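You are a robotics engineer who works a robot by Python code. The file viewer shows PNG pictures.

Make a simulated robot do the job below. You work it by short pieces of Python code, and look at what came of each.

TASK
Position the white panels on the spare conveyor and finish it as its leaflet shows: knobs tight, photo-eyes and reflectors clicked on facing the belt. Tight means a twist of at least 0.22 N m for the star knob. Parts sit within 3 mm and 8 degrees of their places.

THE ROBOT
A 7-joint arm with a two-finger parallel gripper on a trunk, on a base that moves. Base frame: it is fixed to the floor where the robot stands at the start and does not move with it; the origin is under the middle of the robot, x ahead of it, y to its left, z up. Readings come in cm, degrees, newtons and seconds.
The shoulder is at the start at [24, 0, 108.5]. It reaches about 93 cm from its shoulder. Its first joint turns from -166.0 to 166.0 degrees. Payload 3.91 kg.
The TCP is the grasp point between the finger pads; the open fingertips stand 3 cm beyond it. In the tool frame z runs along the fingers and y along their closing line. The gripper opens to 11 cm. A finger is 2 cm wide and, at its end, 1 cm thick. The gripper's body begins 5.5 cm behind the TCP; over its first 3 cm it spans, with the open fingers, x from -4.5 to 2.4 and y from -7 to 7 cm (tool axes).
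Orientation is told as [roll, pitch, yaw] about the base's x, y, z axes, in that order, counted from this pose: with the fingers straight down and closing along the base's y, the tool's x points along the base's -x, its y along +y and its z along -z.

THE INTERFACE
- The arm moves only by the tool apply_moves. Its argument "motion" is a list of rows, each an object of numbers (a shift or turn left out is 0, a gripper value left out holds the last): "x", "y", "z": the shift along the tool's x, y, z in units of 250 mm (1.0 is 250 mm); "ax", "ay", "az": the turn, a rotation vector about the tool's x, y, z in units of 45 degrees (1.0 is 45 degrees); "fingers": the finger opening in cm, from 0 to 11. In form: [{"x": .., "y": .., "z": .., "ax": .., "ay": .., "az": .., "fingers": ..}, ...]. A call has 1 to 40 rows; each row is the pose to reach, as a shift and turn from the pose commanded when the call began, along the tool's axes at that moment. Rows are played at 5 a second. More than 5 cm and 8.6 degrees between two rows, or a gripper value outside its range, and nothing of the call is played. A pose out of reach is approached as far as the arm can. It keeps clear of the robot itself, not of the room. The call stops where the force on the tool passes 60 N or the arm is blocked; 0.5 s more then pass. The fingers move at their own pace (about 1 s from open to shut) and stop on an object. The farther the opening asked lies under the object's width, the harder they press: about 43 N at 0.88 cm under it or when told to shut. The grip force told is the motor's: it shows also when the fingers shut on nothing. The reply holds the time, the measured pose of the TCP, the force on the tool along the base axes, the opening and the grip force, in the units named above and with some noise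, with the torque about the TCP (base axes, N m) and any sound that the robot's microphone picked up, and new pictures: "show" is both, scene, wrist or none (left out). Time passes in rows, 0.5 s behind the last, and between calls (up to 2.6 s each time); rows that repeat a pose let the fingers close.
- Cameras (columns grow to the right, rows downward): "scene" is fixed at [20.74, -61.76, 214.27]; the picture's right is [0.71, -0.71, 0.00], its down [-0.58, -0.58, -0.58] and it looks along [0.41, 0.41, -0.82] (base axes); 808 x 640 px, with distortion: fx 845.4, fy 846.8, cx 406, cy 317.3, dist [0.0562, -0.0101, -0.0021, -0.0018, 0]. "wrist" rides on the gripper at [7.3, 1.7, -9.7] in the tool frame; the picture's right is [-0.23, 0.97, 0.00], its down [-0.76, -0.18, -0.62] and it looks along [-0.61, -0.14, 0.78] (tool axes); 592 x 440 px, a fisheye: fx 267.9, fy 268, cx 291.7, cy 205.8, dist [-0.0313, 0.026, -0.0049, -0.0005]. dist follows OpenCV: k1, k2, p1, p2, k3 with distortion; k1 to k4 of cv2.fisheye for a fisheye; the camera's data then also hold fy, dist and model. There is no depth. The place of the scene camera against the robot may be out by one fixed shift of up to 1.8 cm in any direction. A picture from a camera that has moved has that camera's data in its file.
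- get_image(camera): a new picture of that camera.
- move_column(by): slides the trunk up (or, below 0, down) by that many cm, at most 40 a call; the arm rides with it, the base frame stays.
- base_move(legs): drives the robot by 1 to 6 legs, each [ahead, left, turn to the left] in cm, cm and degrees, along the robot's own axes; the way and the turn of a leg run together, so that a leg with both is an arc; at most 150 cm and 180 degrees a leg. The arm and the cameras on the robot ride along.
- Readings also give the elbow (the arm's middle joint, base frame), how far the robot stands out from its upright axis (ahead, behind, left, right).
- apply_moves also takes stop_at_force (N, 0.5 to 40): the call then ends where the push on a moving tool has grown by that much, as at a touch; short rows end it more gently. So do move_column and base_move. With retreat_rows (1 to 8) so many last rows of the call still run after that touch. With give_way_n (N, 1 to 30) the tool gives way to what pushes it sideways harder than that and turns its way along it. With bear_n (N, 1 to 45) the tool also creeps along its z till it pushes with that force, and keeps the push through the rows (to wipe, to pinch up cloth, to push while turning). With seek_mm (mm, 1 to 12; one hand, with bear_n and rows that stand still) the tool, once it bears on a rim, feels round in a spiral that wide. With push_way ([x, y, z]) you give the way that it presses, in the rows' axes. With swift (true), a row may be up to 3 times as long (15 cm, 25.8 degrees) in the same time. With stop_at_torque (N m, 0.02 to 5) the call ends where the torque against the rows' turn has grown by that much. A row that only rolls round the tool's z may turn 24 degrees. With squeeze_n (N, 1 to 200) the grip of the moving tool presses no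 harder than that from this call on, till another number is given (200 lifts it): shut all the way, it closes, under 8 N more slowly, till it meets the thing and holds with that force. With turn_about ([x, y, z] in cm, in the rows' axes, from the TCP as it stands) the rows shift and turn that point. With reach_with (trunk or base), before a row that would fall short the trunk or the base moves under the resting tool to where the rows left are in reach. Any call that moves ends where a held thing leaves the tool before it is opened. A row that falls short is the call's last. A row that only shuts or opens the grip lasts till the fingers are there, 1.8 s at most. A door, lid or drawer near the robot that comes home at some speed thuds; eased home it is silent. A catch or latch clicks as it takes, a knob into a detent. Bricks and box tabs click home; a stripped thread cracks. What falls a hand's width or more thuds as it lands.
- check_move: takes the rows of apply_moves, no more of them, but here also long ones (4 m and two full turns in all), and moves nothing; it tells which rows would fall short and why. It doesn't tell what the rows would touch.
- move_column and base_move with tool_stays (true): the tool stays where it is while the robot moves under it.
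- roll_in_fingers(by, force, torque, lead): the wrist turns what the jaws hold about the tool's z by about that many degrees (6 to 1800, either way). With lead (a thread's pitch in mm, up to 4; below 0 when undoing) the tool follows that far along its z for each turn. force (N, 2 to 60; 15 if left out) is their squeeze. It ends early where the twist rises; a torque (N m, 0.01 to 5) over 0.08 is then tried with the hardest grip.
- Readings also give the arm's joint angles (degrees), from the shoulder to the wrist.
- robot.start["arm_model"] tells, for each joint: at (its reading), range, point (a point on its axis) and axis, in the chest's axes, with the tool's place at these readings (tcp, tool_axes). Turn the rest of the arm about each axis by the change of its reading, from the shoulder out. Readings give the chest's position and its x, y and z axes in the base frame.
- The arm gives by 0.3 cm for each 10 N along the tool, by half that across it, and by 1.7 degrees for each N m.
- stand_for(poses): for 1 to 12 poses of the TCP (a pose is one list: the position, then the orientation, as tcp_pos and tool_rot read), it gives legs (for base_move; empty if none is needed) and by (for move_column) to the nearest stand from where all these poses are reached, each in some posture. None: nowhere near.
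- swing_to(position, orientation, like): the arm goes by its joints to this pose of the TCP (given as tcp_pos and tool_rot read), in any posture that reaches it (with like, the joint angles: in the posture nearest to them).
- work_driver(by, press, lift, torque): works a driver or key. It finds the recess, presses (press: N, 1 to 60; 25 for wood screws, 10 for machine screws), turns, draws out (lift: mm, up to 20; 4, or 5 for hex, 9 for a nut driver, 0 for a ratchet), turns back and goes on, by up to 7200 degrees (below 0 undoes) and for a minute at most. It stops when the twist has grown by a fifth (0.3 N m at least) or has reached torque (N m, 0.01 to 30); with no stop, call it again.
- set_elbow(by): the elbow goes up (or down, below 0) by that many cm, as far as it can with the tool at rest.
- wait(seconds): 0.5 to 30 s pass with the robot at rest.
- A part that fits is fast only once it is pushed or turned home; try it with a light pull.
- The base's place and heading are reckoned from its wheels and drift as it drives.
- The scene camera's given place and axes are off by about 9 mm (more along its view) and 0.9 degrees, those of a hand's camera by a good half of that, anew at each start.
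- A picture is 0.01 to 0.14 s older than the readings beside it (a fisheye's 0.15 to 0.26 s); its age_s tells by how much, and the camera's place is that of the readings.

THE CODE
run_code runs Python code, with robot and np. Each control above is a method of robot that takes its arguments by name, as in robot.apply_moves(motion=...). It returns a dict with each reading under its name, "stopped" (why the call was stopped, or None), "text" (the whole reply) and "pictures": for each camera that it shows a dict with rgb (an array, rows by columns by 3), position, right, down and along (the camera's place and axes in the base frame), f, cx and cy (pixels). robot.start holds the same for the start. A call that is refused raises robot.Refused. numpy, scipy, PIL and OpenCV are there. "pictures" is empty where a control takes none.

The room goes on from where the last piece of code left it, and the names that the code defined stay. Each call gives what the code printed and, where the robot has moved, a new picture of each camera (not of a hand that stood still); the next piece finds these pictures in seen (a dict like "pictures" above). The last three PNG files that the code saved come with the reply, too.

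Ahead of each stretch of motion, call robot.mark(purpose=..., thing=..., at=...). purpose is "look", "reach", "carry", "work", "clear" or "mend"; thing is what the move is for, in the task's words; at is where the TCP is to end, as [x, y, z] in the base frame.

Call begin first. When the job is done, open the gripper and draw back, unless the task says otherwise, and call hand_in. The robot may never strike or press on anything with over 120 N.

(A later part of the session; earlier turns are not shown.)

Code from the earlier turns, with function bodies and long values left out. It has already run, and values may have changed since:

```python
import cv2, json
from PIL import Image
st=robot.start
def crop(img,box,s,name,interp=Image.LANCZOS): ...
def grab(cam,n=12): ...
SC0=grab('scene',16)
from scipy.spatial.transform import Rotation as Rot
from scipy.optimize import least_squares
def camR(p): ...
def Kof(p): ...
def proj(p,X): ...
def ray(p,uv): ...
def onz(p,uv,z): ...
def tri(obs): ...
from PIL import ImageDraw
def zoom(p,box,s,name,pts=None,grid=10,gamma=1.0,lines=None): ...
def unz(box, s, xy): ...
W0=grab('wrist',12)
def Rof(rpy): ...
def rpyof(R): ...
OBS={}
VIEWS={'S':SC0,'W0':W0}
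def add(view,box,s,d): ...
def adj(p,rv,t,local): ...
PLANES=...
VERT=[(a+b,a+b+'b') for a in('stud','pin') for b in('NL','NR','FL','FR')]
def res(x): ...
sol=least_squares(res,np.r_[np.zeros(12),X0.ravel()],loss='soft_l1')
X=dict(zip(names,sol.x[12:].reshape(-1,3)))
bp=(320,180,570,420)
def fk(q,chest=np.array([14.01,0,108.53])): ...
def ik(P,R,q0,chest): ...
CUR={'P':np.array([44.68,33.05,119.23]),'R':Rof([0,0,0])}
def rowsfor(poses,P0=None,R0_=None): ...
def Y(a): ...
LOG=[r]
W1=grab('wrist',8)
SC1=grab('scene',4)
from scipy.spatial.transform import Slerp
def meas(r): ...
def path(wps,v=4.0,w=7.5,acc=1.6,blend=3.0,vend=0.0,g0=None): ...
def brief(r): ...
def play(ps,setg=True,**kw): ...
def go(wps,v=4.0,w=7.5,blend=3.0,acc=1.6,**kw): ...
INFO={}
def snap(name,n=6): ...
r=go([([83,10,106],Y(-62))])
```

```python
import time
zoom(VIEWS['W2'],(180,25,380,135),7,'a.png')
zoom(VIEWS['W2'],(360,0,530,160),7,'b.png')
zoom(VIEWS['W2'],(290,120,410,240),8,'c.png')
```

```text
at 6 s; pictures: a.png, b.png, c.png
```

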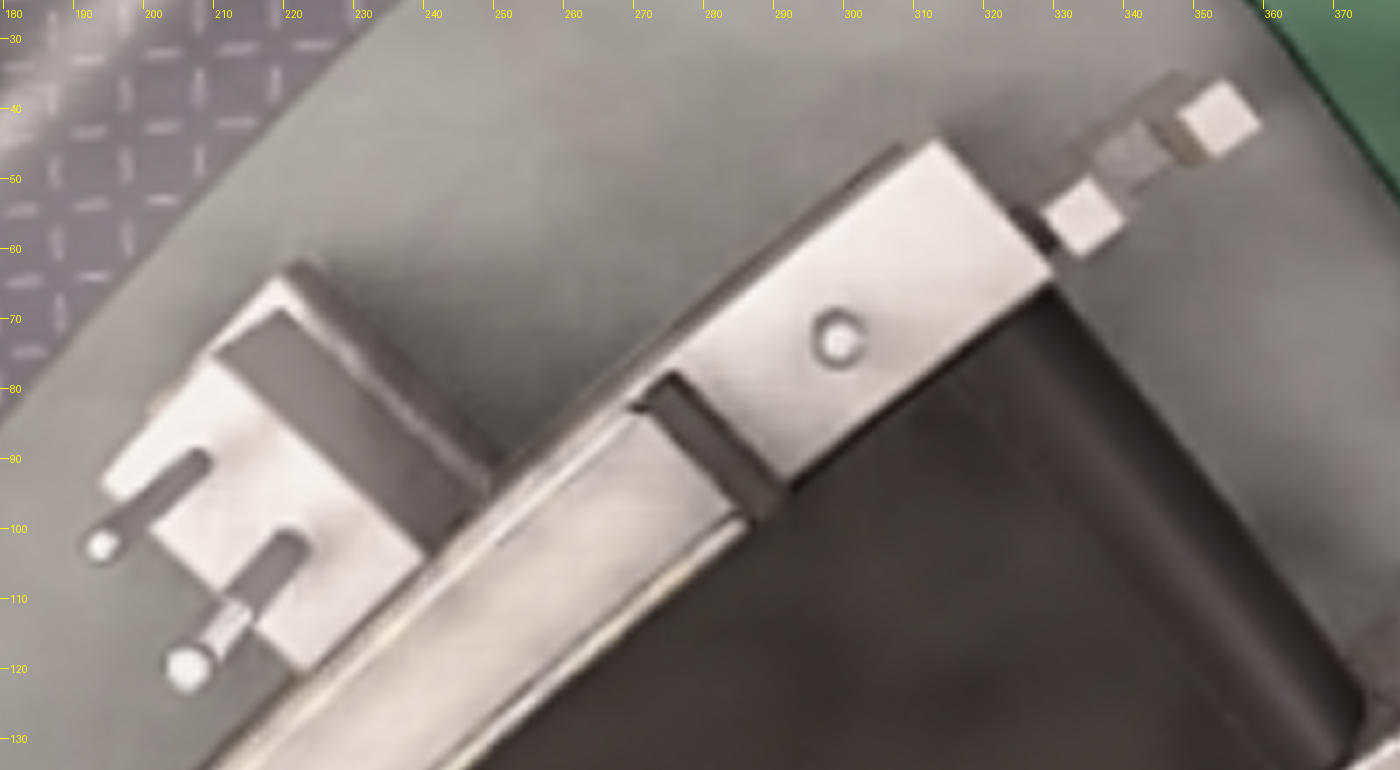

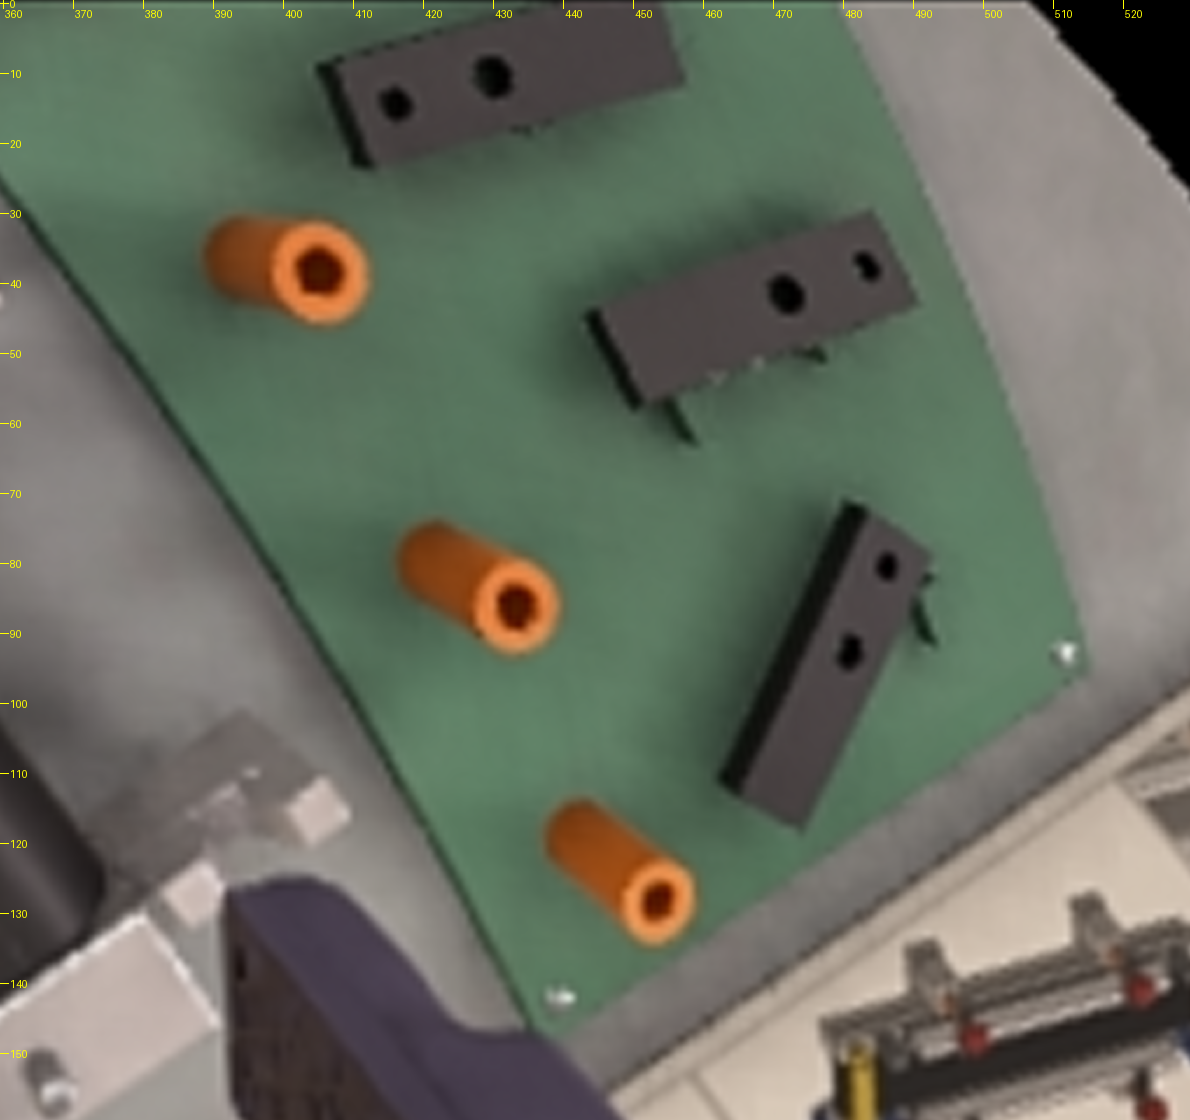

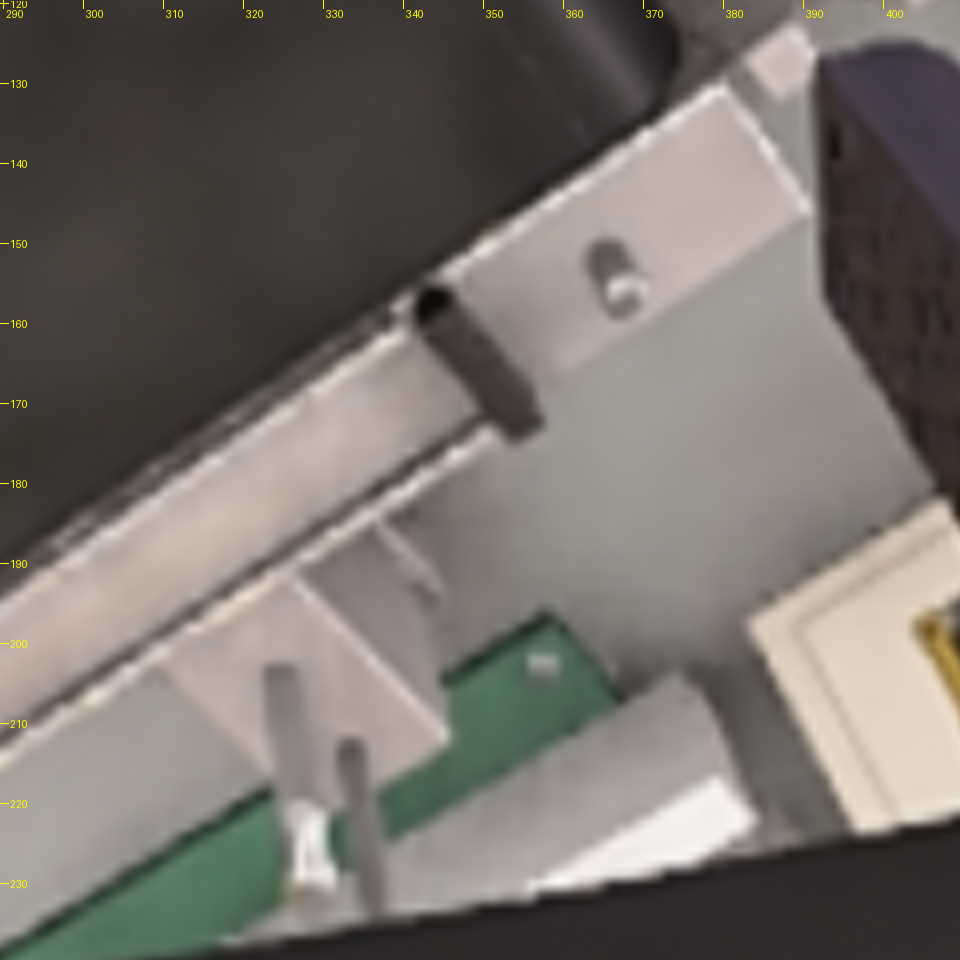

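```python
zoom(VIEWS['W3'],(285,0,480,130),7,'a.png')
im1=zoom(VIEWS['W3'],(65,5,175,70),7,None); im2=zoom(VIEWS['W3'],(85,165,165,255),7,None); im3=zoom(VIEWS['W2'],(80,155,170,285),7,None)
def montage(ims,name,cols=None):
    cols=cols or len(ims); w=max(i.width for i in ims); h=max(i.height for i in ims); rows=(len(ims)+cols-1)//cols
    M=Image.new('RGB',(w*cols,h*rows))
    for k,i in enumerate(ims): M.paste(i,((k%cols)*w,(k//cols)*h))
    M.save(name)
M=Image.new('RGB',(1400,1100)); M.paste(im1,(0,0)); M.paste(im2,(0,460)); M.paste(im3,(770,0)); M.save('b.png')
zoom(VIEWS['W1'],(170,85,420,245),6,'c.png')
```

```text
at 6 s; pictures: a.png, b.png, c.png
```

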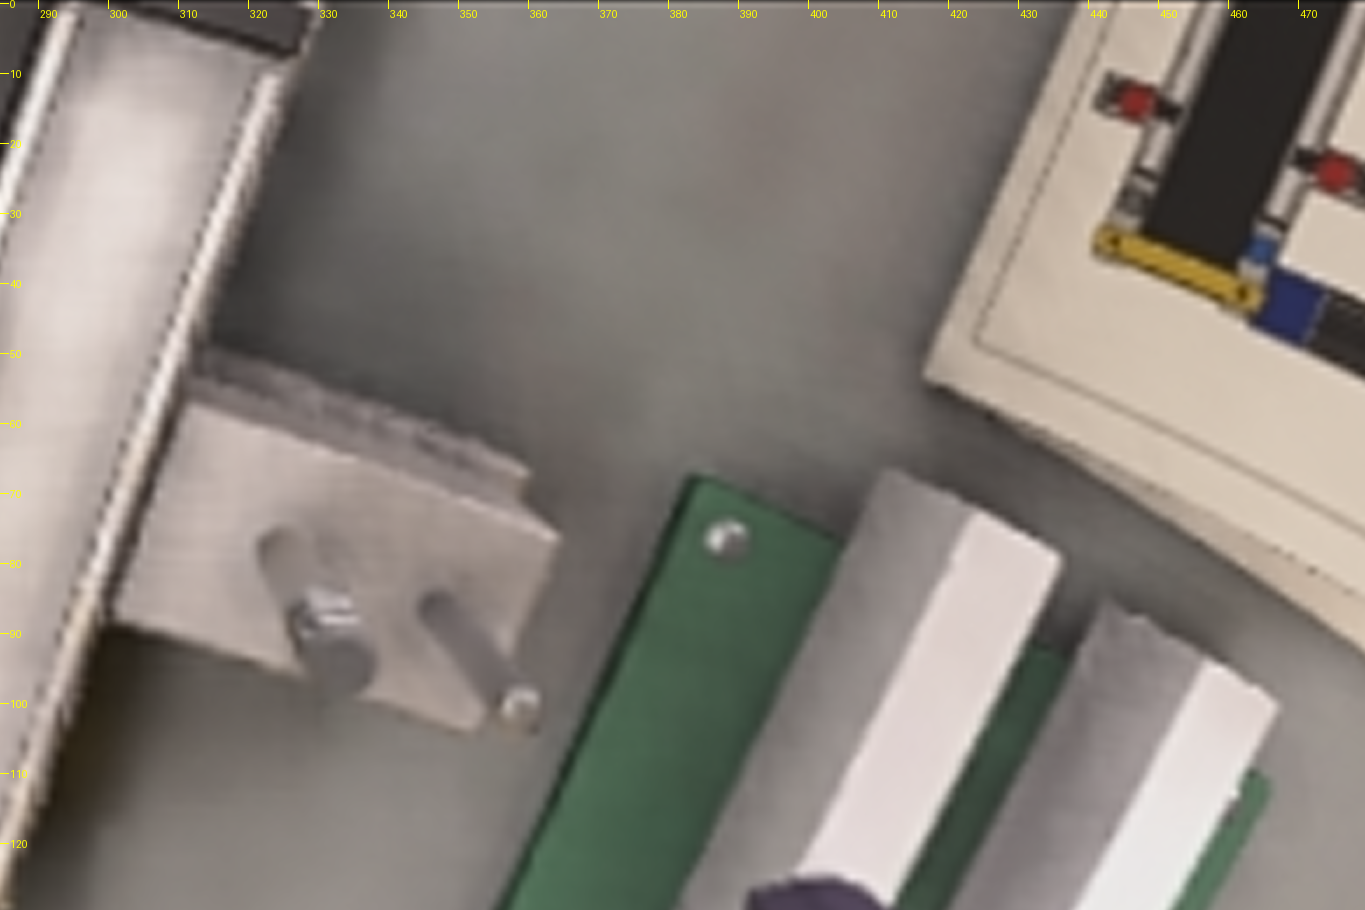

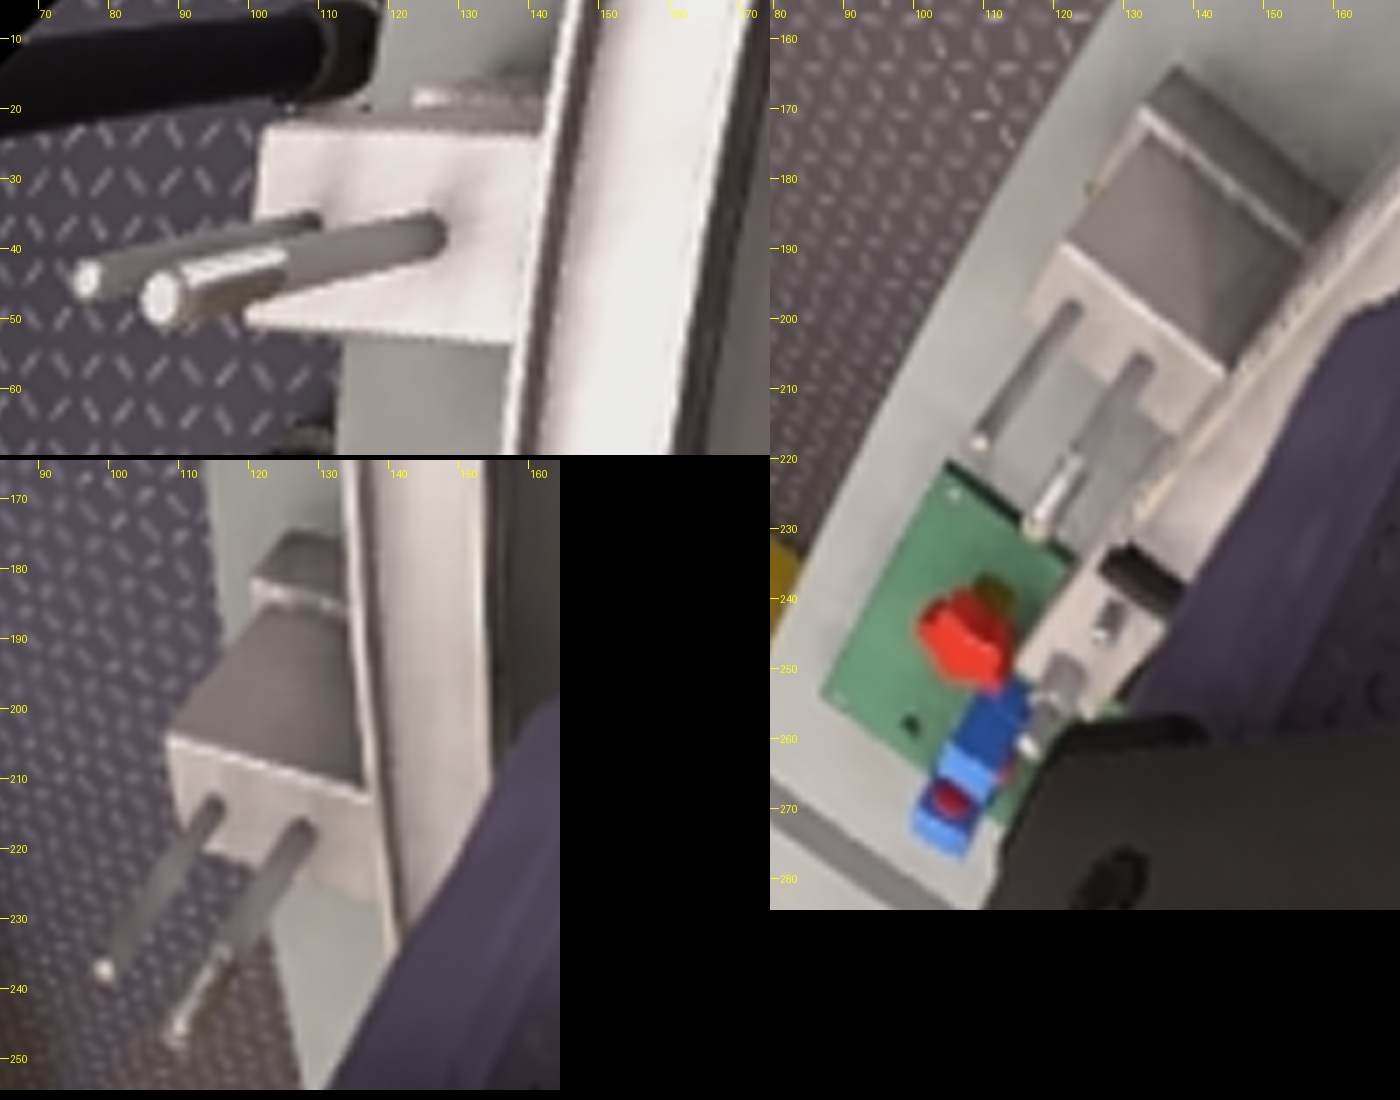

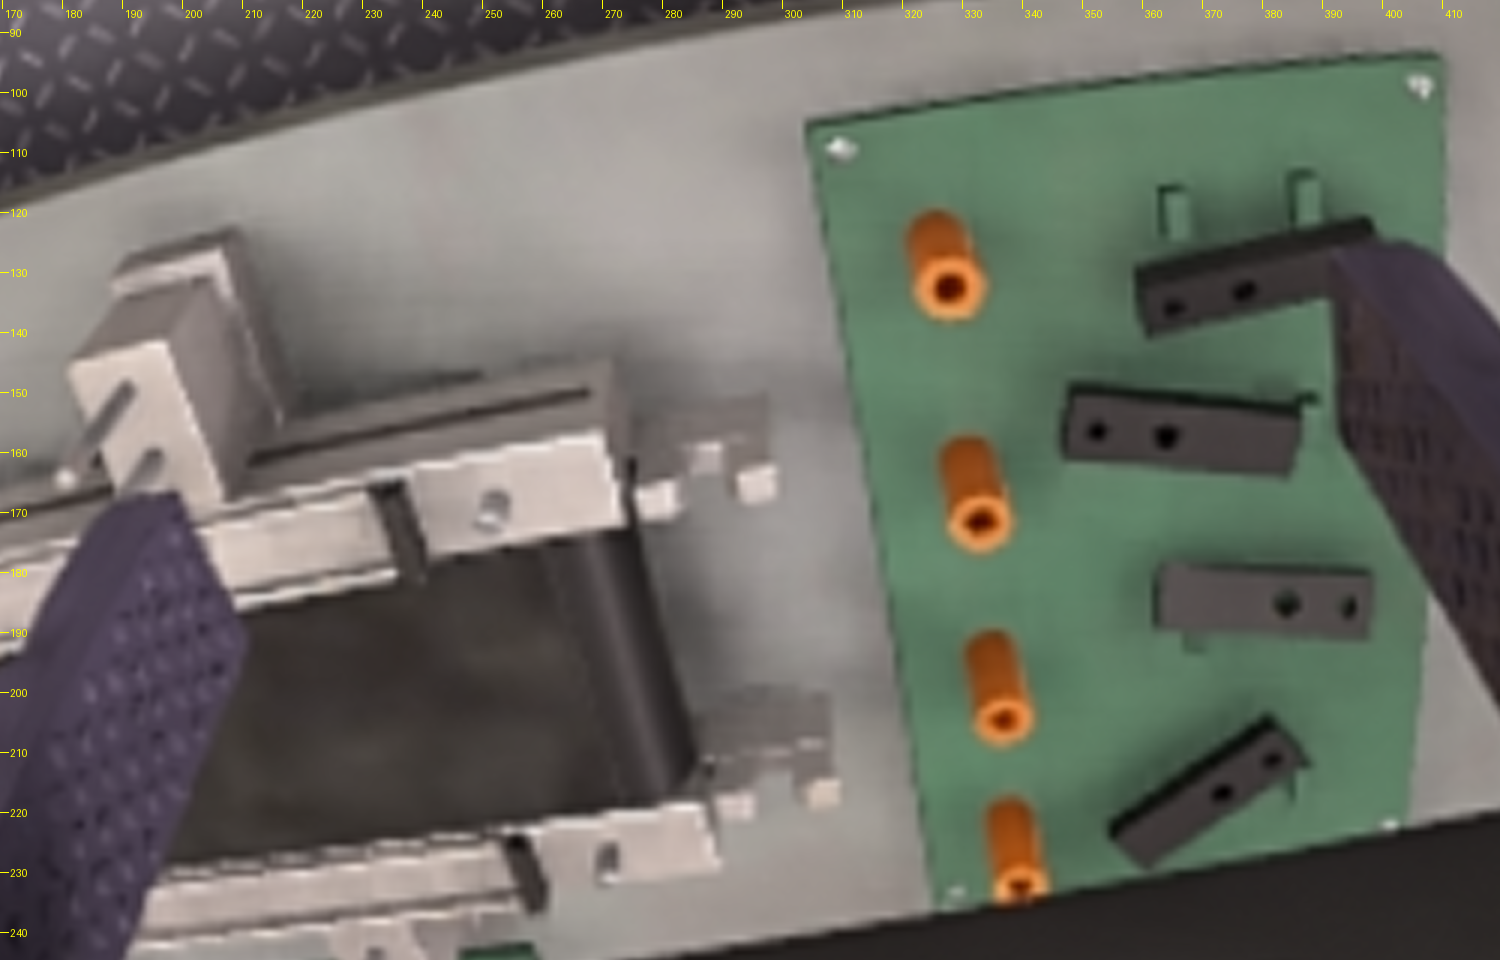

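```python
add('W2',(180,25,380,135),7,dict(pinNL=(101,546),studNL=(187,667),pinNLb=(198,463),studNLb=(289,548),blkNL_ol=(211,356),blkNL_or=(100,484),railNLo=(936,139),railNLi=(1053,271),forkNo=(1220,119),forkNi=(1085,217),pegNL=(838,341)))
add('W2',(360,0,530,160),7,dict(c2s=(396,104),c2b=(493,77),c3b=(786,294),c3s=(867,266),c4s=(887,566),c4b=(850,651),sl2=(320,272),sl3=(516,606),sl4=(658,901),mL3=(1067,654),mL4=(560,997),forkFo=(318,812),forkFi=(194,893)))
add('W2',(290,120,410,240),8,dict(railFLi=(724,83),railFLo=(814,208),pegFL=(626,292),mP1=(543,664),blkFL_ol=(451,738),pinFLb=(350,750),studFLb=(280,678),p1La=(719,776),p1Lb=(759,820),p1La0=(681,671)))
add('W2',(80,155,170,285),7,dict(pinNR=(980-770,443),studNR=(1033-770,530),blkNR_ol=(1061-770,243),mR1=(955-770,493),mR4=(840-770,700),pegNR=(1103-770,633),postN=(1028-770,746),pinNRb=(1073-770,308),studNRb=(1140-770,363)))
add('W3',(285,0,480,130),7,dict(mP1=(728,540),blkFL_ol=(561,537),blkFL_or=(472,733),studFL=(340,664),pinFL=(520,711),pinFLb=(437,610),studFLb=(282,550),p1La=(977,510),p1Lb=(1063,555),p1La0=(888,466),p2La=(1206,659),p2Lb=(1280,706),p2La0=(1105,598)))
add('W3',(65,5,175,70),7,dict(pinNL=(87,280),studNL=(160,298),blkNL_ol=(264,126),blkNL_or=(244,322),studNLb=(428,234)))
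add('W3',(85,165,165,255),7,dict(blkNR_ol=(167,735-460),pinNR=(104,970-460),studNR=(177,1034-460),pinNRb=(214,805-460),studNRb=(302,831-460)))
add('W1',(170,85,420,245),6,dict(mL1=(841,148),mL2=(1420,85),mL3=(1389,825),mL4=(955,893),sl1=(950,287),sl2=(980,521),sl3=(1004,719),sl4=(1020,887),c1s=(1174,307),c1b=(1244,291),c2s=(1098,431),c2b=(1166,436),c3b=(1286,604),c3s=(1349,606),c4s=(1273,760),c4b=(1223,793),
  forkNo=(757,483),forkNi=(657,499),forkFo=(821,792),forkFi=(735,805),railNLo=(603,431),railNLi=(626,524),railFLi=(703,802),railFLo=(720,868),pegNL=(491,516),pinNL=(66,478),blkNL_ol=(164,341),blkNL_or=(68,362)))
add('S',bp,5,dict(p1La=(284,181),p1Lb=(317,158),p1Rb=(982,735),p1Ra=(947,762),p2La=(384,120),p2Lb=(415,99),p2Rb=(1083,659),p2Ra=(1049,683),p1Ra0=(941,815),p2Ra0=(1040,739),mP3=(1121,673),mP4=(503,156)))
PLANES[0]+=['mP3','mP4']; PLANES[4]+=['blkFL_ol']; PLANES+=[['p1La','p1Lb','p1Ra','p1Rb'],['p2La','p2Lb','p2Ra','p2Rb'],['p1La0','p1Ra0'],['p2La0','p2Ra0']]
VERT+=[(k,k+'0') for k in('p1La','p2La','p1Ra','p2Ra')]
RECT=[['mL1','mL2','mL3','mL4'],['mR1','mR2','mR3','mR4'],['mP1','mP2','mP3','mP4'],['railNLo','railFLo','railFRo','railNRo'],['railNLi','railFLi','railFRi','railNRi'],['studNL','studFL','studFR','studNR'],['pinNL','pinFL','pinFR','pinNR'],['pegNL','pegFL','pegFR','pegNR'],['p1La','p1Lb','p1Rb','p1Ra'],['p2La','p2Lb','p2Rb','p2Ra']]
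# nominal mount
Rm0=Rof([0,0,0]).T@camR(W0); tm0=np.array([7.31,1.73,-9.72])
INFO['W0']=dict(cmd=(np.array([44.68,33.05,119.23]),Y(0)),r=st)
def toolprior(k):
    I=INFO[k]; p=VIEWS[k]; Pc,Rc=I['cmd']; Pm,Rm=meas(I['r']); Rk=camR(p)@Rm0.T
    R=Rot.from_matrix([Rc,Rm,Rk]).mean().as_matrix(); Pk=p['position']-R@tm0
    if I.get('nocmd'): return (Pm+Pk)/2,Rot.from_matrix([Rm,Rk]).mean().as_matrix()
    return (Pc+Pm+Pk)/3,R
def mkcam(P,R,m,base=None):
    q={k:W0[k] for k in('f','fy','cx','cy','dist','model')}
    if base is not None: q['rgb']=base['rgb']
    Rc=R@Rm0@Rot.from_rotvec(m[:3],degrees=True).as_matrix(); q['position']=P+R@(tm0+m[3:6]); q['right'],q['down'],q['along']=Rc.T; return q
SIG={'W0':(0.3,0.3)}
CAL=dict(s=sol.x[:6].copy(),m=np.zeros(6)); CAM={}; TOOL={}
def BA(verbose=True,extra=None):
    global X
    names=sorted({k for _,k in OBS}); wv=sorted({v for v,_ in OBS if v!='S'}); pri={v:toolprior(v) for v in wv}
    for k in names:
        if k not in X:
            v=[w for (w,kk) in OBS if kk==k][0]; c=adj(SC0,CAL['s'][:3],CAL['s'][3:],0) if v=='S' else mkcam(*pri[v],CAL['m']); X[k]=onz(c,OBS[(v,k)],89)
    idx={k:i for i,k in enumerate(names)}; n0=12+6*len(wv)
    per={v:([idx[k] for (w,k) in OBS if w==v],np.array([OBS[(w,k)] for (w,k) in OBS if w==v])) for v in wv+['S']}
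    def cams(x):
        V={'S':adj(SC0,x[0:3],x[3:6],0)}; T={}
        for i,v in enumerate(wv):
            d=x[12+6*i:18+6*i]; P,R=pri[v]; T[v]=(P+d[3:],Rot.from_rotvec(d[:3],degrees=True).as_matrix()@R); V[v]=mkcam(*T[v],x[6:12],VIEWS[v])
        return V,T
    def res(x):
        V,_=cams(x); A=x[n0:].reshape(-1,3); Xd=dict(zip(names,A))
        r=[x[0:3]/0.7,x[3:6]/1.2,x[6:9]/0.4,x[9:12]/0.35]
        for i,v in enumerate(wv):
            d=x[12+6*i:18+6*i]; a,b=SIG.get(v,(0.06,0.1)); r+=[d[:3]/b,d[3:]/a]
        for v,(ii,uv) in per.items(): r.append(((proj(V[v],A[ii])-uv)/0.35).ravel())
        for P in PLANES:
            z=np.array([Xd[k][2] for k in P if k in Xd]); r.append((z-z.mean())/0.02)
        for a,b in VERT: r.append((Xd[a]-Xd[b])[:2]/0.02)
        for P in RECT:
            a,b,c,d=[Xd[k] for k in P]; r.append(((a+c-b-d)[:2])/0.03); u=(b-a+c-d)[:2]; w=(d-a+c-b)[:2]
            r.append([u@w/2/max(np.linalg.norm(u),np.linalg.norm(w))/0.03])
        r.append((A[:,2]-90)/10)
        if extra: r.append(extra(Xd))
        return np.concatenate(r)
    x0=np.r_[CAL['s'],CAL['m'],np.zeros(6*len(wv)),np.array([X[k] for k in names]).ravel()]
    s=least_squares(res,x0,loss='soft_l1',max_nfev=40); x=s.x
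    CAL['s'],CAL['m']=x[:6],x[6:12]; V,T=cams(x); CAM.update(V); TOOL.update(T); X.update(zip(names,x[n0:].reshape(-1,3)))
    C=np.linalg.pinv(s.jac.T@s.jac); sd=np.sqrt(np.diag(C))
    print('cost',s.cost,'scene',x[:6],'mount',x[6:12],'sd',sd[6:12])
    for i,v in enumerate(wv): print(v,x[12+6*i:18+6*i])
    for (v,k),uv in OBS.items():
        e=proj(V[v],X[k])[0]-uv
        if np.linalg.norm(e)>0.9: print('  big',v,k,e)
    if verbose:
        print(' | '.join(f'{k} {X[k]}' for k in names))
BA()
```

```text
cost 335.8803570317868 scene [-0.63  0.67 -0.52  0.25  1.51  1.06] mount [-0.02 -0.63 -0.03  0.08 -0.03 -0.02] sd [0.11 0.24 0.27 0.26 0.27 0.33]
W0 [-0.01 -0.21  0.01  0.44  0.23 -0.12]
W1 [ 0.15 -0.01 -0.    0.08  0.07  0.02]
W2 [-0.01  0.03 -0.02 -0.11  0.08 -0.03]
W3 [-0.02  0.13  0.02 -0.38 -0.06  0.02]
  big S mP2 [-0.01  1.04]
  big S c3s [-2.81 -2.35]
  big S c4b [-6.21 -1.96]
  big S c4s [-5.38 -1.68]
  big W0 studNL [-1.28  1.78]
  big W0 studNLb [ 0.6  -1.36]
  big W0 pinNRb [ 0.74 -0.91]
  big W0 studNRb [ 0.49 -0.88]
  big W0 railNLo [-1.17 -0.8 ]
  big W2 p1La0 [0.33 2.92]
  big W2 mR1 [-0.89  0.44]
  big W2 postN [ 6.46 -5.79]
  big W3 p1La [-1.12 -1.01]
  big W3 p1La0 [0.99 0.38]
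  big W3 p2La0 [4.02 2.9 ]
  big W1 c3s [-6.43  5.89]
  big W1 c4s [-5.85  4.24]
  big W1 c4b [-5.23  4.07]
  big S p1La [-1.07 -0.29]
  big S p2La [-0.99 -0.35]
  big S p1Ra0 [-0.35 -2.28]
  big S p2Ra0 [-0.06 -2.89]
  big S mP3 [-0.01  1.79]
barF [ 84.3  -46.01  92.  ] | barN [ 71.74 -45.4   92.  ] | blkFL_ol [87.86 14.71 91.66] | blkFL_or [87.66 11.71 91.66] | blkFR_or [ 86.45 -12.2   91.66] | blkNL_ol [61.45 15.93 91.66] | blkNL_or [61.33 12.92 91.66] | blkNR_ol [60.29 -7.9  91.65] | blkNR_or [ 60.17 -10.82  91.66] | c1b [68.85 44.78 87.11] | c1s [69.02 42.61 87.05] | c2b [72.99 41.89 87.49] | c2s [72.39 39.82 87.46] | c3b [80.05 45.42 87.31] | c3s [78.67 45.14 91.25] | c4b [85.11 41.07 91.07] | c4s [84.03 42.66 91.13] | forkFi [80.69 26.86 91.51] | forkFo [80.83 29.6  91.54] | forkNi [69.63 27.38 91.51] | forkNo [69.75 30.11 91.54] | kn1 [ 62.96 -31.79  88.24] | kn2 [ 70.35 -32.11  88.24] | kn3 [ 77.73 -32.48  88.24] | kn4 [ 85.13 -32.82  88.24] | mL1 [62.95 34.16 85.63] | mL2 [63.76 51.23 85.63] | mL3 [92.71 49.88 85.64] | mL4 [91.89 32.82 85.63] | mP1 [92.32 15.08 85.63] | mP2 [ 90.41 -18.47  85.63] | mP3 [101.84 -19.14  85.63] | mP4 [103.75  14.46  85.63] | mR1 [ 59.92 -28.6   85.62] | mR2 [ 88.7  -29.95  85.63] | mR3 [ 87.87 -47.46  85.63] | mR4 [ 59.09 -46.11  85.63] | p1La [94.24 17.38 89.47] | p1La0 [94.07 17.38 86.94] | p1Lb [96.06 17.3  89.46] | p1Ra [ 92.34 -18.44  89.47] | p1Ra0 [ 92.34 -18.45  86.95] | p1Rb [ 94.16 -18.52  89.47] | p2La [99.17 16.88 89.55] | p2La0 [99.15 16.88 87.19] | p2Lb [100.99  16.79  89.55] | p2Ra [ 97.33 -18.82  89.55] | p2Ra0 [ 97.32 -18.83  87.19] | p2Rb [ 99.15 -18.91  89.55] | pegFL [81.55 22.65 92.85] | pegFR [ 79.58 -19.36  92.85] | pegNL [68.41 23.25 92.85] | pegNR [ 66.44 -18.75  92.85] | pinFL [86.66 13.22 96.53] | pinFLb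 [86.66 13.22 91.67] | pinFR [ 85.52 -10.61  96.53] | pinFRb [ 85.52 -10.61  91.66] | pinNL [62.47 14.37 96.53] | pinNLb [62.47 14.36 91.67] | pinNR [61.33 -9.47 96.53] | pinNRb [61.32 -9.47 91.68] | postF [ 80.21 -23.15  92.98] | postN [ 66.83 -22.71  92.99] | railFLi [80.29 25.91 91.6 ] | railFLo [83.11 25.8  91.6 ] | railFRi [ 77.84 -25.52  91.6 ] | railFRo [ 80.67 -25.65  91.6 ] | railNLi [70.01 26.4  91.6 ] | railNLo [67.2  26.54 91.6 ] | railNRi [ 67.57 -25.05  91.6 ] | railNRo [ 64.77 -24.91  91.6 ] | sl1 [66.13 36.22 89.42] | sl2 [73.58 35.87 89.42] | sl3 [80.98 35.53 89.42] | sl4 [88.42 35.18 89.42] | studFL [84.48 13.32 97.47] | studFLb [84.48 13.33 91.66] | studFR [ 83.34 -10.53  97.46] | studFRb [ 83.34 -10.53  91.66] | studNL [64.64 14.26 97.47] | studNLb [64.65 14.26 91.66] | studNR [63.49 -9.59 97.46] | studNRb [63.49 -9.59 91.67]
at 6 s; pictures: none, as the robot has not moved
```

```python
for key in [('W2','postN'),('W3','p2La0'),('W0','studNL'),('W0','studNLb'),('W0','pinNRb'),('W0','studNRb'),('W0','railNLo')]: OBS.pop(key)
for k in('c3s','c4b','c4s'): X[k]=onz(CAM['S'],OBS[('S',k)],87.3)
import inspect
def BA(verbose=True,extra=None,nfev=150):
    global X
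    names=sorted({k for _,k in OBS}); wv=sorted({v for v,_ in OBS if v!='S'}); pri={v:toolprior(v) for v in wv}
    for k in names:
        if k not in X:
            cs=[((CAM[v] if v in CAM else mkcam(*pri[v],CAL['m'])),OBS[(v,k)]) for (v,kk) in OBS if kk==k]
            X[k]=tri(cs)[0] if len(cs)>1 else onz(*cs[0],89)
    idx={k:i for i,k in enumerate(names)}; n0=12+6*len(wv)
    per={v:([idx[k] for (w,k) in OBS if w==v],np.array([OBS[(w,k)] for (w,k) in OBS if w==v])) for v in wv+['S']}
    def cams(x):
        V={'S':adj(SC0,x[0:3],x[3:6],0)}; T={}
        for i,v in enumerate(wv):
            d=x[12+6*i:18+6*i]; P,R=pri[v]; T[v]=(P+d[3:],Rot.from_rotvec(d[:3],degrees=True).as_matrix()@R); V[v]=mkcam(*T[v],x[6:12],VIEWS[v])
        return V,T
    def res(x):
        V,_=cams(x); A=x[n0:].reshape(-1,3); Xd=dict(zip(names,A))
        r=[x[0:3]/0.7,x[3:6]/1.2,x[6:9]/0.4,x[9:12]/0.35]
        for i,v in enumerate(wv):
            d=x[12+6*i:18+6*i]; a,b=SIG.get(v,(0.06,0.1)); r+=[d[:3]/b,d[3:]/a]
        for v,(ii,uv) in per.items():
            e=((proj(V[v],A[ii])-uv)/0.35).ravel(); r.append(e/(1+(e/2)**2)**0.25)
        for P in PLANES:
            z=np.array([Xd[k][2] for k in P if k in Xd]); r.append((z-z.mean())/0.02)
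        for a,b in VERT: r.append((Xd[a]-Xd[b])[:2]/0.02)
        for P in RECT:
            a,b,c,d=[Xd[k] for k in P]; r.append(((a+c-b-d)[:2])/0.03); u=(b-a+c-d)[:2]; w=(d-a+c-b)[:2]
            r.append([u@w/2/max(np.linalg.norm(u),np.linalg.norm(w))/0.03])
        r.append((A[:,2]-90)/20)
        if extra: r.append(extra(Xd))
        return np.concatenate(r)
    x0=np.r_[CAL['s'],CAL['m'],np.zeros(6*len(wv)),np.array([X[k] for k in names]).ravel()]
    s=least_squares(res,x0,method='lm',max_nfev=nfev*len(x0),xtol=1e-6,ftol=1e-5); x=s.x
    CAL['s'],CAL['m']=x[:6],x[6:12]; V,T=cams(x); CAM.update(V); TOOL.update(T); X.update(zip(names,x[n0:].reshape(-1,3)))
    C=np.linalg.pinv(s.jac.T@s.jac); sd=np.sqrt(np.diag(C))
    print('cost',s.cost,'scene',x[:6],'mount',x[6:12],'sd',sd[6:12])
    for i,v in enumerate(wv): print(v,x[12+6*i:18+6*i])
    for (v,k),uv in OBS.items():
        e=proj(V[v],X[k])[0]-uv
        if np.linalg.norm(e)>0.9: print('  big',v,k,e)
    if verbose: print(' | '.join(f'{k} {X[k]}' for k in names))
t0=time.time(); BA(); print(time.time()-t0)
```

```text
Traceback (most recent call last):
  File "code15", line 45, in <module>
    t0=time.time(); BA(); print(time.time()-t0)
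                    ~~^^
  File "code15", line 36, in BA
    s=least_squares(res,x0,method='lm',max_nfev=nfev*len(x0),xtol=1e-6,ftol=1e-5); x=s.x
  File "code15", line 28, in res
    for a,b in VERT: r.append((Xd[a]-Xd[b])[:2]/0.02)
                                     ~~^^^
KeyError: 'p2La0'
at 6 s; pictures: none, as the robot has not moved
```

```python
VERT.remove(('p2La','p2La0'))
t0=time.time(); BA(); print(time.time()-t0)
```

```text
cost 55.7929784464845 scene [-0.78  0.7  -0.9   0.79  1.06  0.23] mount [ 0.06 -0.49 -0.38 -0.19 -0.08 -0.06] sd [0.09 0.18 0.22 0.19 0.2  0.33]
W0 [-0.07 -0.26  0.05  0.25  0.01 -0.09]
W1 [-0.    0.01  0.01 -0.   -0.01  0.05]
W2 [ 0.02 -0.01 -0.03  0.01  0.03 -0.04]
W3 [ 0.    0.05  0.02 -0.02 -0.01 -0.  ]
barF [ 86.21 -46.32  90.  ] | barN [ 73.34 -45.76  90.  ] | blkFL_ol [88.33 14.55 91.52] | blkFL_or [88.16 11.53 91.52] | blkFR_or [ 87.14 -12.52  91.52] | blkNL_ol [61.76 15.62 91.52] | blkNL_or [61.65 12.58 91.52] | blkNR_ol [60.75 -8.35 91.51] | blkNR_or [ 60.64 -11.28  91.51] | c1b [69.06 44.71 86.76] | c1s [69.25 42.52 86.71] | c2b [73.23 41.83 87.19] | c2s [72.64 39.74 87.17] | c3b [80.32 45.43 86.99] | c3s [80.79 47.6  87.09] | c4b [87.99 42.91 87.12] | c4s [86.82 44.76 87.12] | forkFi [81.08 26.74 91.29] | forkFo [81.21 29.49 91.3 ] | forkNi [69.94 27.19 91.29] | forkNo [70.04 29.94 91.3 ] | kn1 [ 63.56 -32.41  88.22] | kn2 [ 70.99 -32.69  88.22] | kn3 [ 78.43 -33.02  88.22] | kn4 [ 85.89 -33.33  88.22] | mL1 [63.18 33.96 85.3 ] | mL2 [63.88 51.12 85.3 ] | mL3 [93.04 49.97 85.31] | mL4 [92.35 32.81 85.3 ] | mP1 [92.88 14.95 85.3 ] | mP2 [ 91.45 -18.64  85.3 ] | mP3 [103.11 -19.13  85.3 ] | mP4 [104.53  14.46  85.3 ] | mR1 [ 60.55 -29.18  85.3 ] | mR2 [ 89.63 -30.36  85.3 ] | mR3 [ 88.92 -48.02  85.3 ] | mR4 [ 59.83 -46.84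  85.3 ] | p1La [95.07 17.27 88.96] | p1La0 [95.07 17.27 85.43] | p1Lb [96.78 17.21 88.96] | p1Ra [ 93.45 -18.62  88.96] | p1Ra0 [ 93.46 -18.62  85.43] | p1Rb [ 95.17 -18.68  88.96] | p2La [100.04  16.82  89.02] | p2Lb [101.77  16.75  89.02] | p2Ra [ 98.53 -18.97  89.02] | p2Ra0 [ 98.54 -18.98  85.53] | p2Rb [100.26 -19.04  89.02] | pegFL [81.94 22.5  92.72] | pegFR [ 80.24 -19.75  92.72] | pegNL [68.72 23.02 92.72] | pegNR [ 67.01 -19.22  92.72] | pinFL [87.15 13.05 96.44] | pinFLb [87.14 13.04 91.52] | pinFR [ 86.15 -10.91  96.44] | pinFRb [ 86.16 -10.91  91.52] | pinNL [62.79 14.05 96.44] | pinNLb [62.79 14.05 91.52] | pinNR [61.8  -9.91 96.44] | pinNRb [61.79 -9.91 91.53] | postF [ 82.33 -22.65  90.  ] | postN [ 68.54 -22.23  90.  ] | railFLi [80.68 25.78 91.38] | railFLo [83.52 25.68 91.39] | railFRi [ 78.57 -25.93  91.38] | railFRo [ 81.45 -26.04  91.38] | railNLi [70.33 26.2  91.39] | railNLo [67.47 26.3  91.38] | railNRi [ 68.23 -25.52  91.38] | railNRo [ 65.4  -25.41  91.38] | sl1 [66.37 36.07 89.13] | sl2 [73.87 35.77 89.13] | sl3 [81.34 35.48 89.13] | sl4 [88.83 35.16 89.13] | studFL [84.94 13.14 97.39] | studFLb [84.94 13.14 91.52] | studFR [ 83.96 -10.84  97.39] | studFRb [ 83.96 -10.84  91.52] | studNL [64.98 13.95 97.39] | studNLb [64.98 13.96 91.51] | studNR [ 63.99 -10.02  97.38] | studNRb [ 63.98 -10.02  91.52]
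4.080750465393066
at 6 s; pictures: none, as the robot has not moved
```

```python
def convframe():
    global CC,CA,CRm
    ks=['studNL','studFL','studFR','studNR','pinNL','pinFL','pinFR','pinNR']; P=np.array([X[k] for k in ks])
    CC=np.r_[P[:,:2].mean(0),0]
    d=(X['railNLo']-X['railNRo']+X['railFLo']-X['railFRo']+X['railNLi']-X['railNRi']+X['railFLi']-X['railFRi'])+2*(X['studNL']-X['studNR']+X['studFL']-X['studFR'])
    CA=np.degrees(np.arctan2(-d[0],d[1])); CRm=Rot.from_euler('z',CA,degrees=True).as_matrix()
convframe(); print(CC,CA)
C2W=lambda p:CC+np.array(p,float)@CRm.T
W2C=lambda p:(np.array(p,float)-CC)@CRm
for k in X:
    if k[:3] in('stu','pin','peg','rai','for','blk','pos'): print(k,W2C(X[k]),end=' | ')
def ortho(cam,u0,u1,v0,v1,z,ppc=60,name=None,fr=None,tick=0.5,marks=None,gamma=1.0):
    """picture: right = +u (x), up = +v (y)"""
    fr=fr or C2W
    nu,nv=int((u1-u0)*ppc),int((v1-v0)*ppc); U,V=np.meshgrid(u0+np.arange(nu)/ppc,v1-np.arange(nv)/ppc)
    uv=proj(cam,fr(np.c_[U.ravel(),V.ravel(),np.full(U.size,z)])).astype(np.float32)
    w=cv2.remap(np.asarray(cam['rgb'],np.float32),uv[:,0].reshape(nv,nu),uv[:,1].reshape(nv,nu),cv2.INTER_CUBIC)
    im=Image.fromarray((255*(np.clip(w,0,255)/255)**gamma).astype(np.uint8)); d=ImageDraw.Draw(im)
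    for u in np.arange(np.ceil(u0/tick)*tick,u1,tick):
        a=(u-u0)*ppc; d.line([(a,0),(a,7)],fill=(255,255,0)); 
        if abs(u-round(u))<1e-6: d.text((a+2,7),f'{u:g}',fill=(255,255,0))
    for v in np.arange(np.ceil(v0/tick)*tick,v1,tick):
        a=(v1-v)*ppc; d.line([(0,a),(7,a)],fill=(255,255,0)); 
        if abs(v-round(v))<1e-6: d.text((9,a-5),f'{v:g}',fill=(255,255,0))
    for L in marks or []:
        d.line([((p[0]-u0)*ppc,(v1-p[1])*ppc) for p in L],fill=(0,255,0))
    if name: im.save(name)
    return im
rect=lambda a,b,c,d:[(a,c),(b,c),(b,d),(a,d),(a,c)]
mk=[rect(-7.5,-5.7,-18,18),rect(5.7,7.5,-18,18)]
montage([ortho(CAM['W2'],-9,-4,14,23,91.8,80,marks=mk),ortho(CAM['S'],-9,-4,14,23,91.8,80,marks=mk),ortho(CAM['S'],-9,-4,-23,-14,91.8,80,marks=mk)],'a.png')
montage([ortho(CAM['W2'],4,9,14,23,91.8,70,marks=mk),ortho(CAM['W3'],4,9,14,23,91.8,70,marks=mk),ortho(CAM['S'],4,9,14,23,91.8,70,marks=mk),ortho(CAM['S'],4,9,-23,-14,91.8,70,marks=mk)],'b.png')
```

```text
[74.47  1.56  0.  ] -2.3258970598247597
blkFL_or [13.28 10.52 91.52] | blkFR_or [ 13.23 -13.56  91.52] | blkNL_ol [-13.27  13.53  91.52] | blkNL_or [-13.26  10.49  91.52] | blkNR_ol [-13.31 -10.46  91.51] | blkNR_or [-13.3  -13.4   91.51] | forkFi [ 5.58 25.42 91.29] | forkFo [ 5.6  28.18 91.3 ] | forkNi [-5.57 25.42 91.29] | forkNo [-5.57 28.18 91.3 ] | pegFL [ 6.61 21.22 92.72] | pegFR [  6.63 -21.06  92.72] | pegNL [-6.62 21.21 92.72] | pegNR [ -6.61 -21.07  92.72] | pinFL [12.2  11.99 96.44] | pinFLb [12.19 11.99 91.52] | pinFR [ 12.18 -11.99  96.44] | pinFRb [ 12.19 -11.99  91.52] | pinNL [-12.17  12.    96.44] | pinNLb [-12.17  12.    91.52] | pinNR [-12.2  -11.98  96.44] | pinNRb [-12.2  -11.98  91.53] | postF [  8.84 -23.87  90.  ] | postN [ -4.96 -24.01  90.  ] | railFLi [ 5.22 24.45 91.38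] | railFLo [ 8.07 24.46 91.39] | railFRi [  5.22 -27.31  91.38] | railFRo [  8.09 -27.3   91.38] | railNLi [-5.14 24.45 91.39] | railNLo [-8.   24.44 91.38] | railNRi [ -5.13 -27.32  91.38] | railNRo [ -7.97 -27.32  91.38] | studFL [10.   11.99 97.39] | studFLb [ 9.99 11.99 91.52] | studFR [  9.99 -12.01  97.39] | studFRb [  9.99 -12.01  91.52] | studNL [-9.99 11.99 97.39] | studNLb [-9.98 12.   91.51] | studNR [-10.01 -12.    97.38] | studNRb [-10.02 -12.    91.52] | blkFL_ol [13.32 13.54 91.52] |
at 6 s; pictures: a.png, b.png
```

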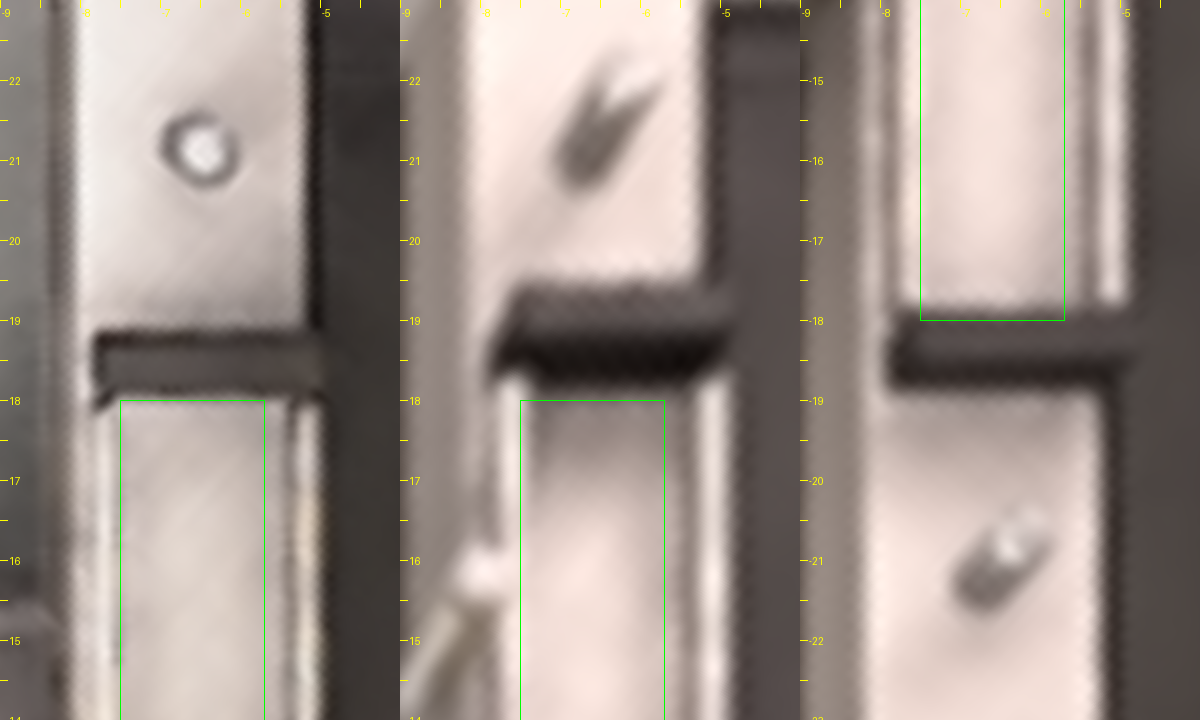

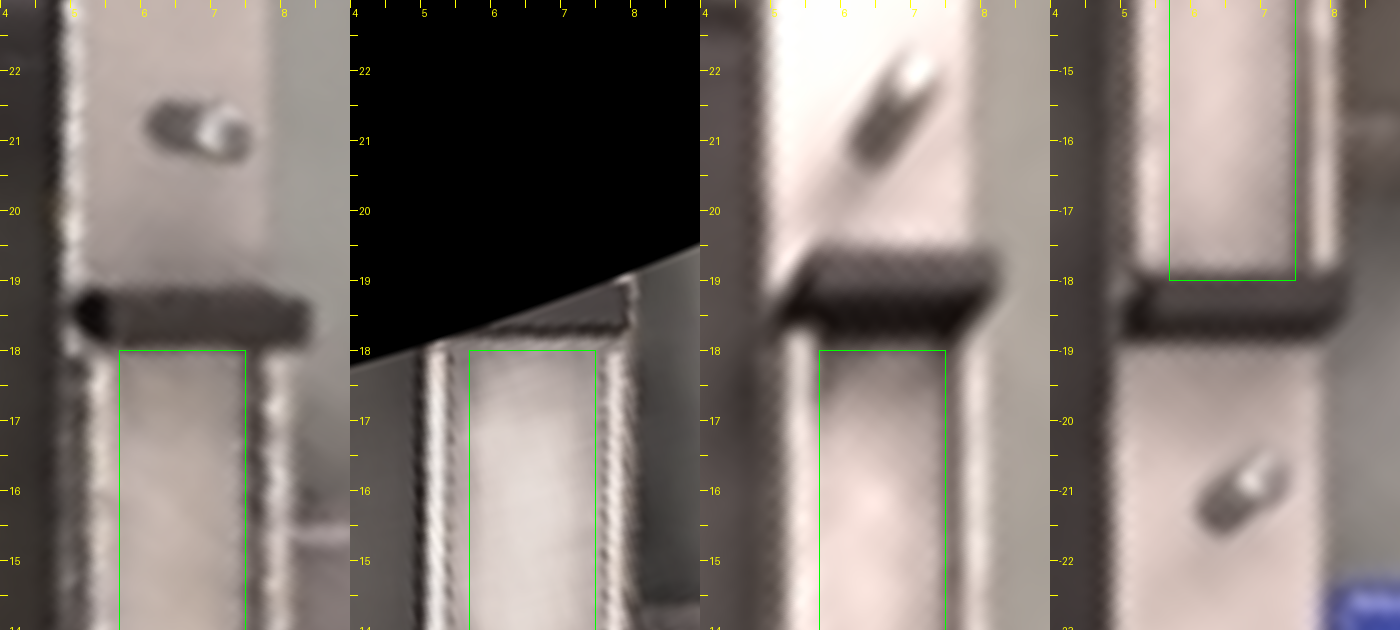

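```python
r=go([([94.3,0.0,100.5],Y(-90),5.0),([95.12,-0.70,96.0],Y(-92.4),4.2)]); snap('W4')
def predcam(k): return mkcam(*toolprior(k),CAL['m'],VIEWS[k])
def showpred(k,box,s,name,keys=None):
    c=CAM.get(k) or predcam(k); keys=keys or list(X); uv=proj(c,[X[q] for q in keys]); return zoom(VIEWS[k],box,s,name,pts=uv,grid=20 if s<4 else 10)
showpred('W4',(0,0,592,300),2.5,'a.png')
```

```text
t 7.7 tcp [95.02, -0.77, 95.95] rot [0.0, -0.4, -92.6] F [-0.2, 0.7, 0.9] M [0.0, 0.01, -0.01] w 4.2 ff 0.0 q [-39.1, 98.0, 88.0, 78.5, -97.7, -93.4, 52.6] elb [65.33, 19.76, 113.79] col [-60.0, 8.2] STOP None | joints allow a turn about the tool's z of: [120.0, -230.0]
at 8 s; pictures: scene, wrist, a.png
```

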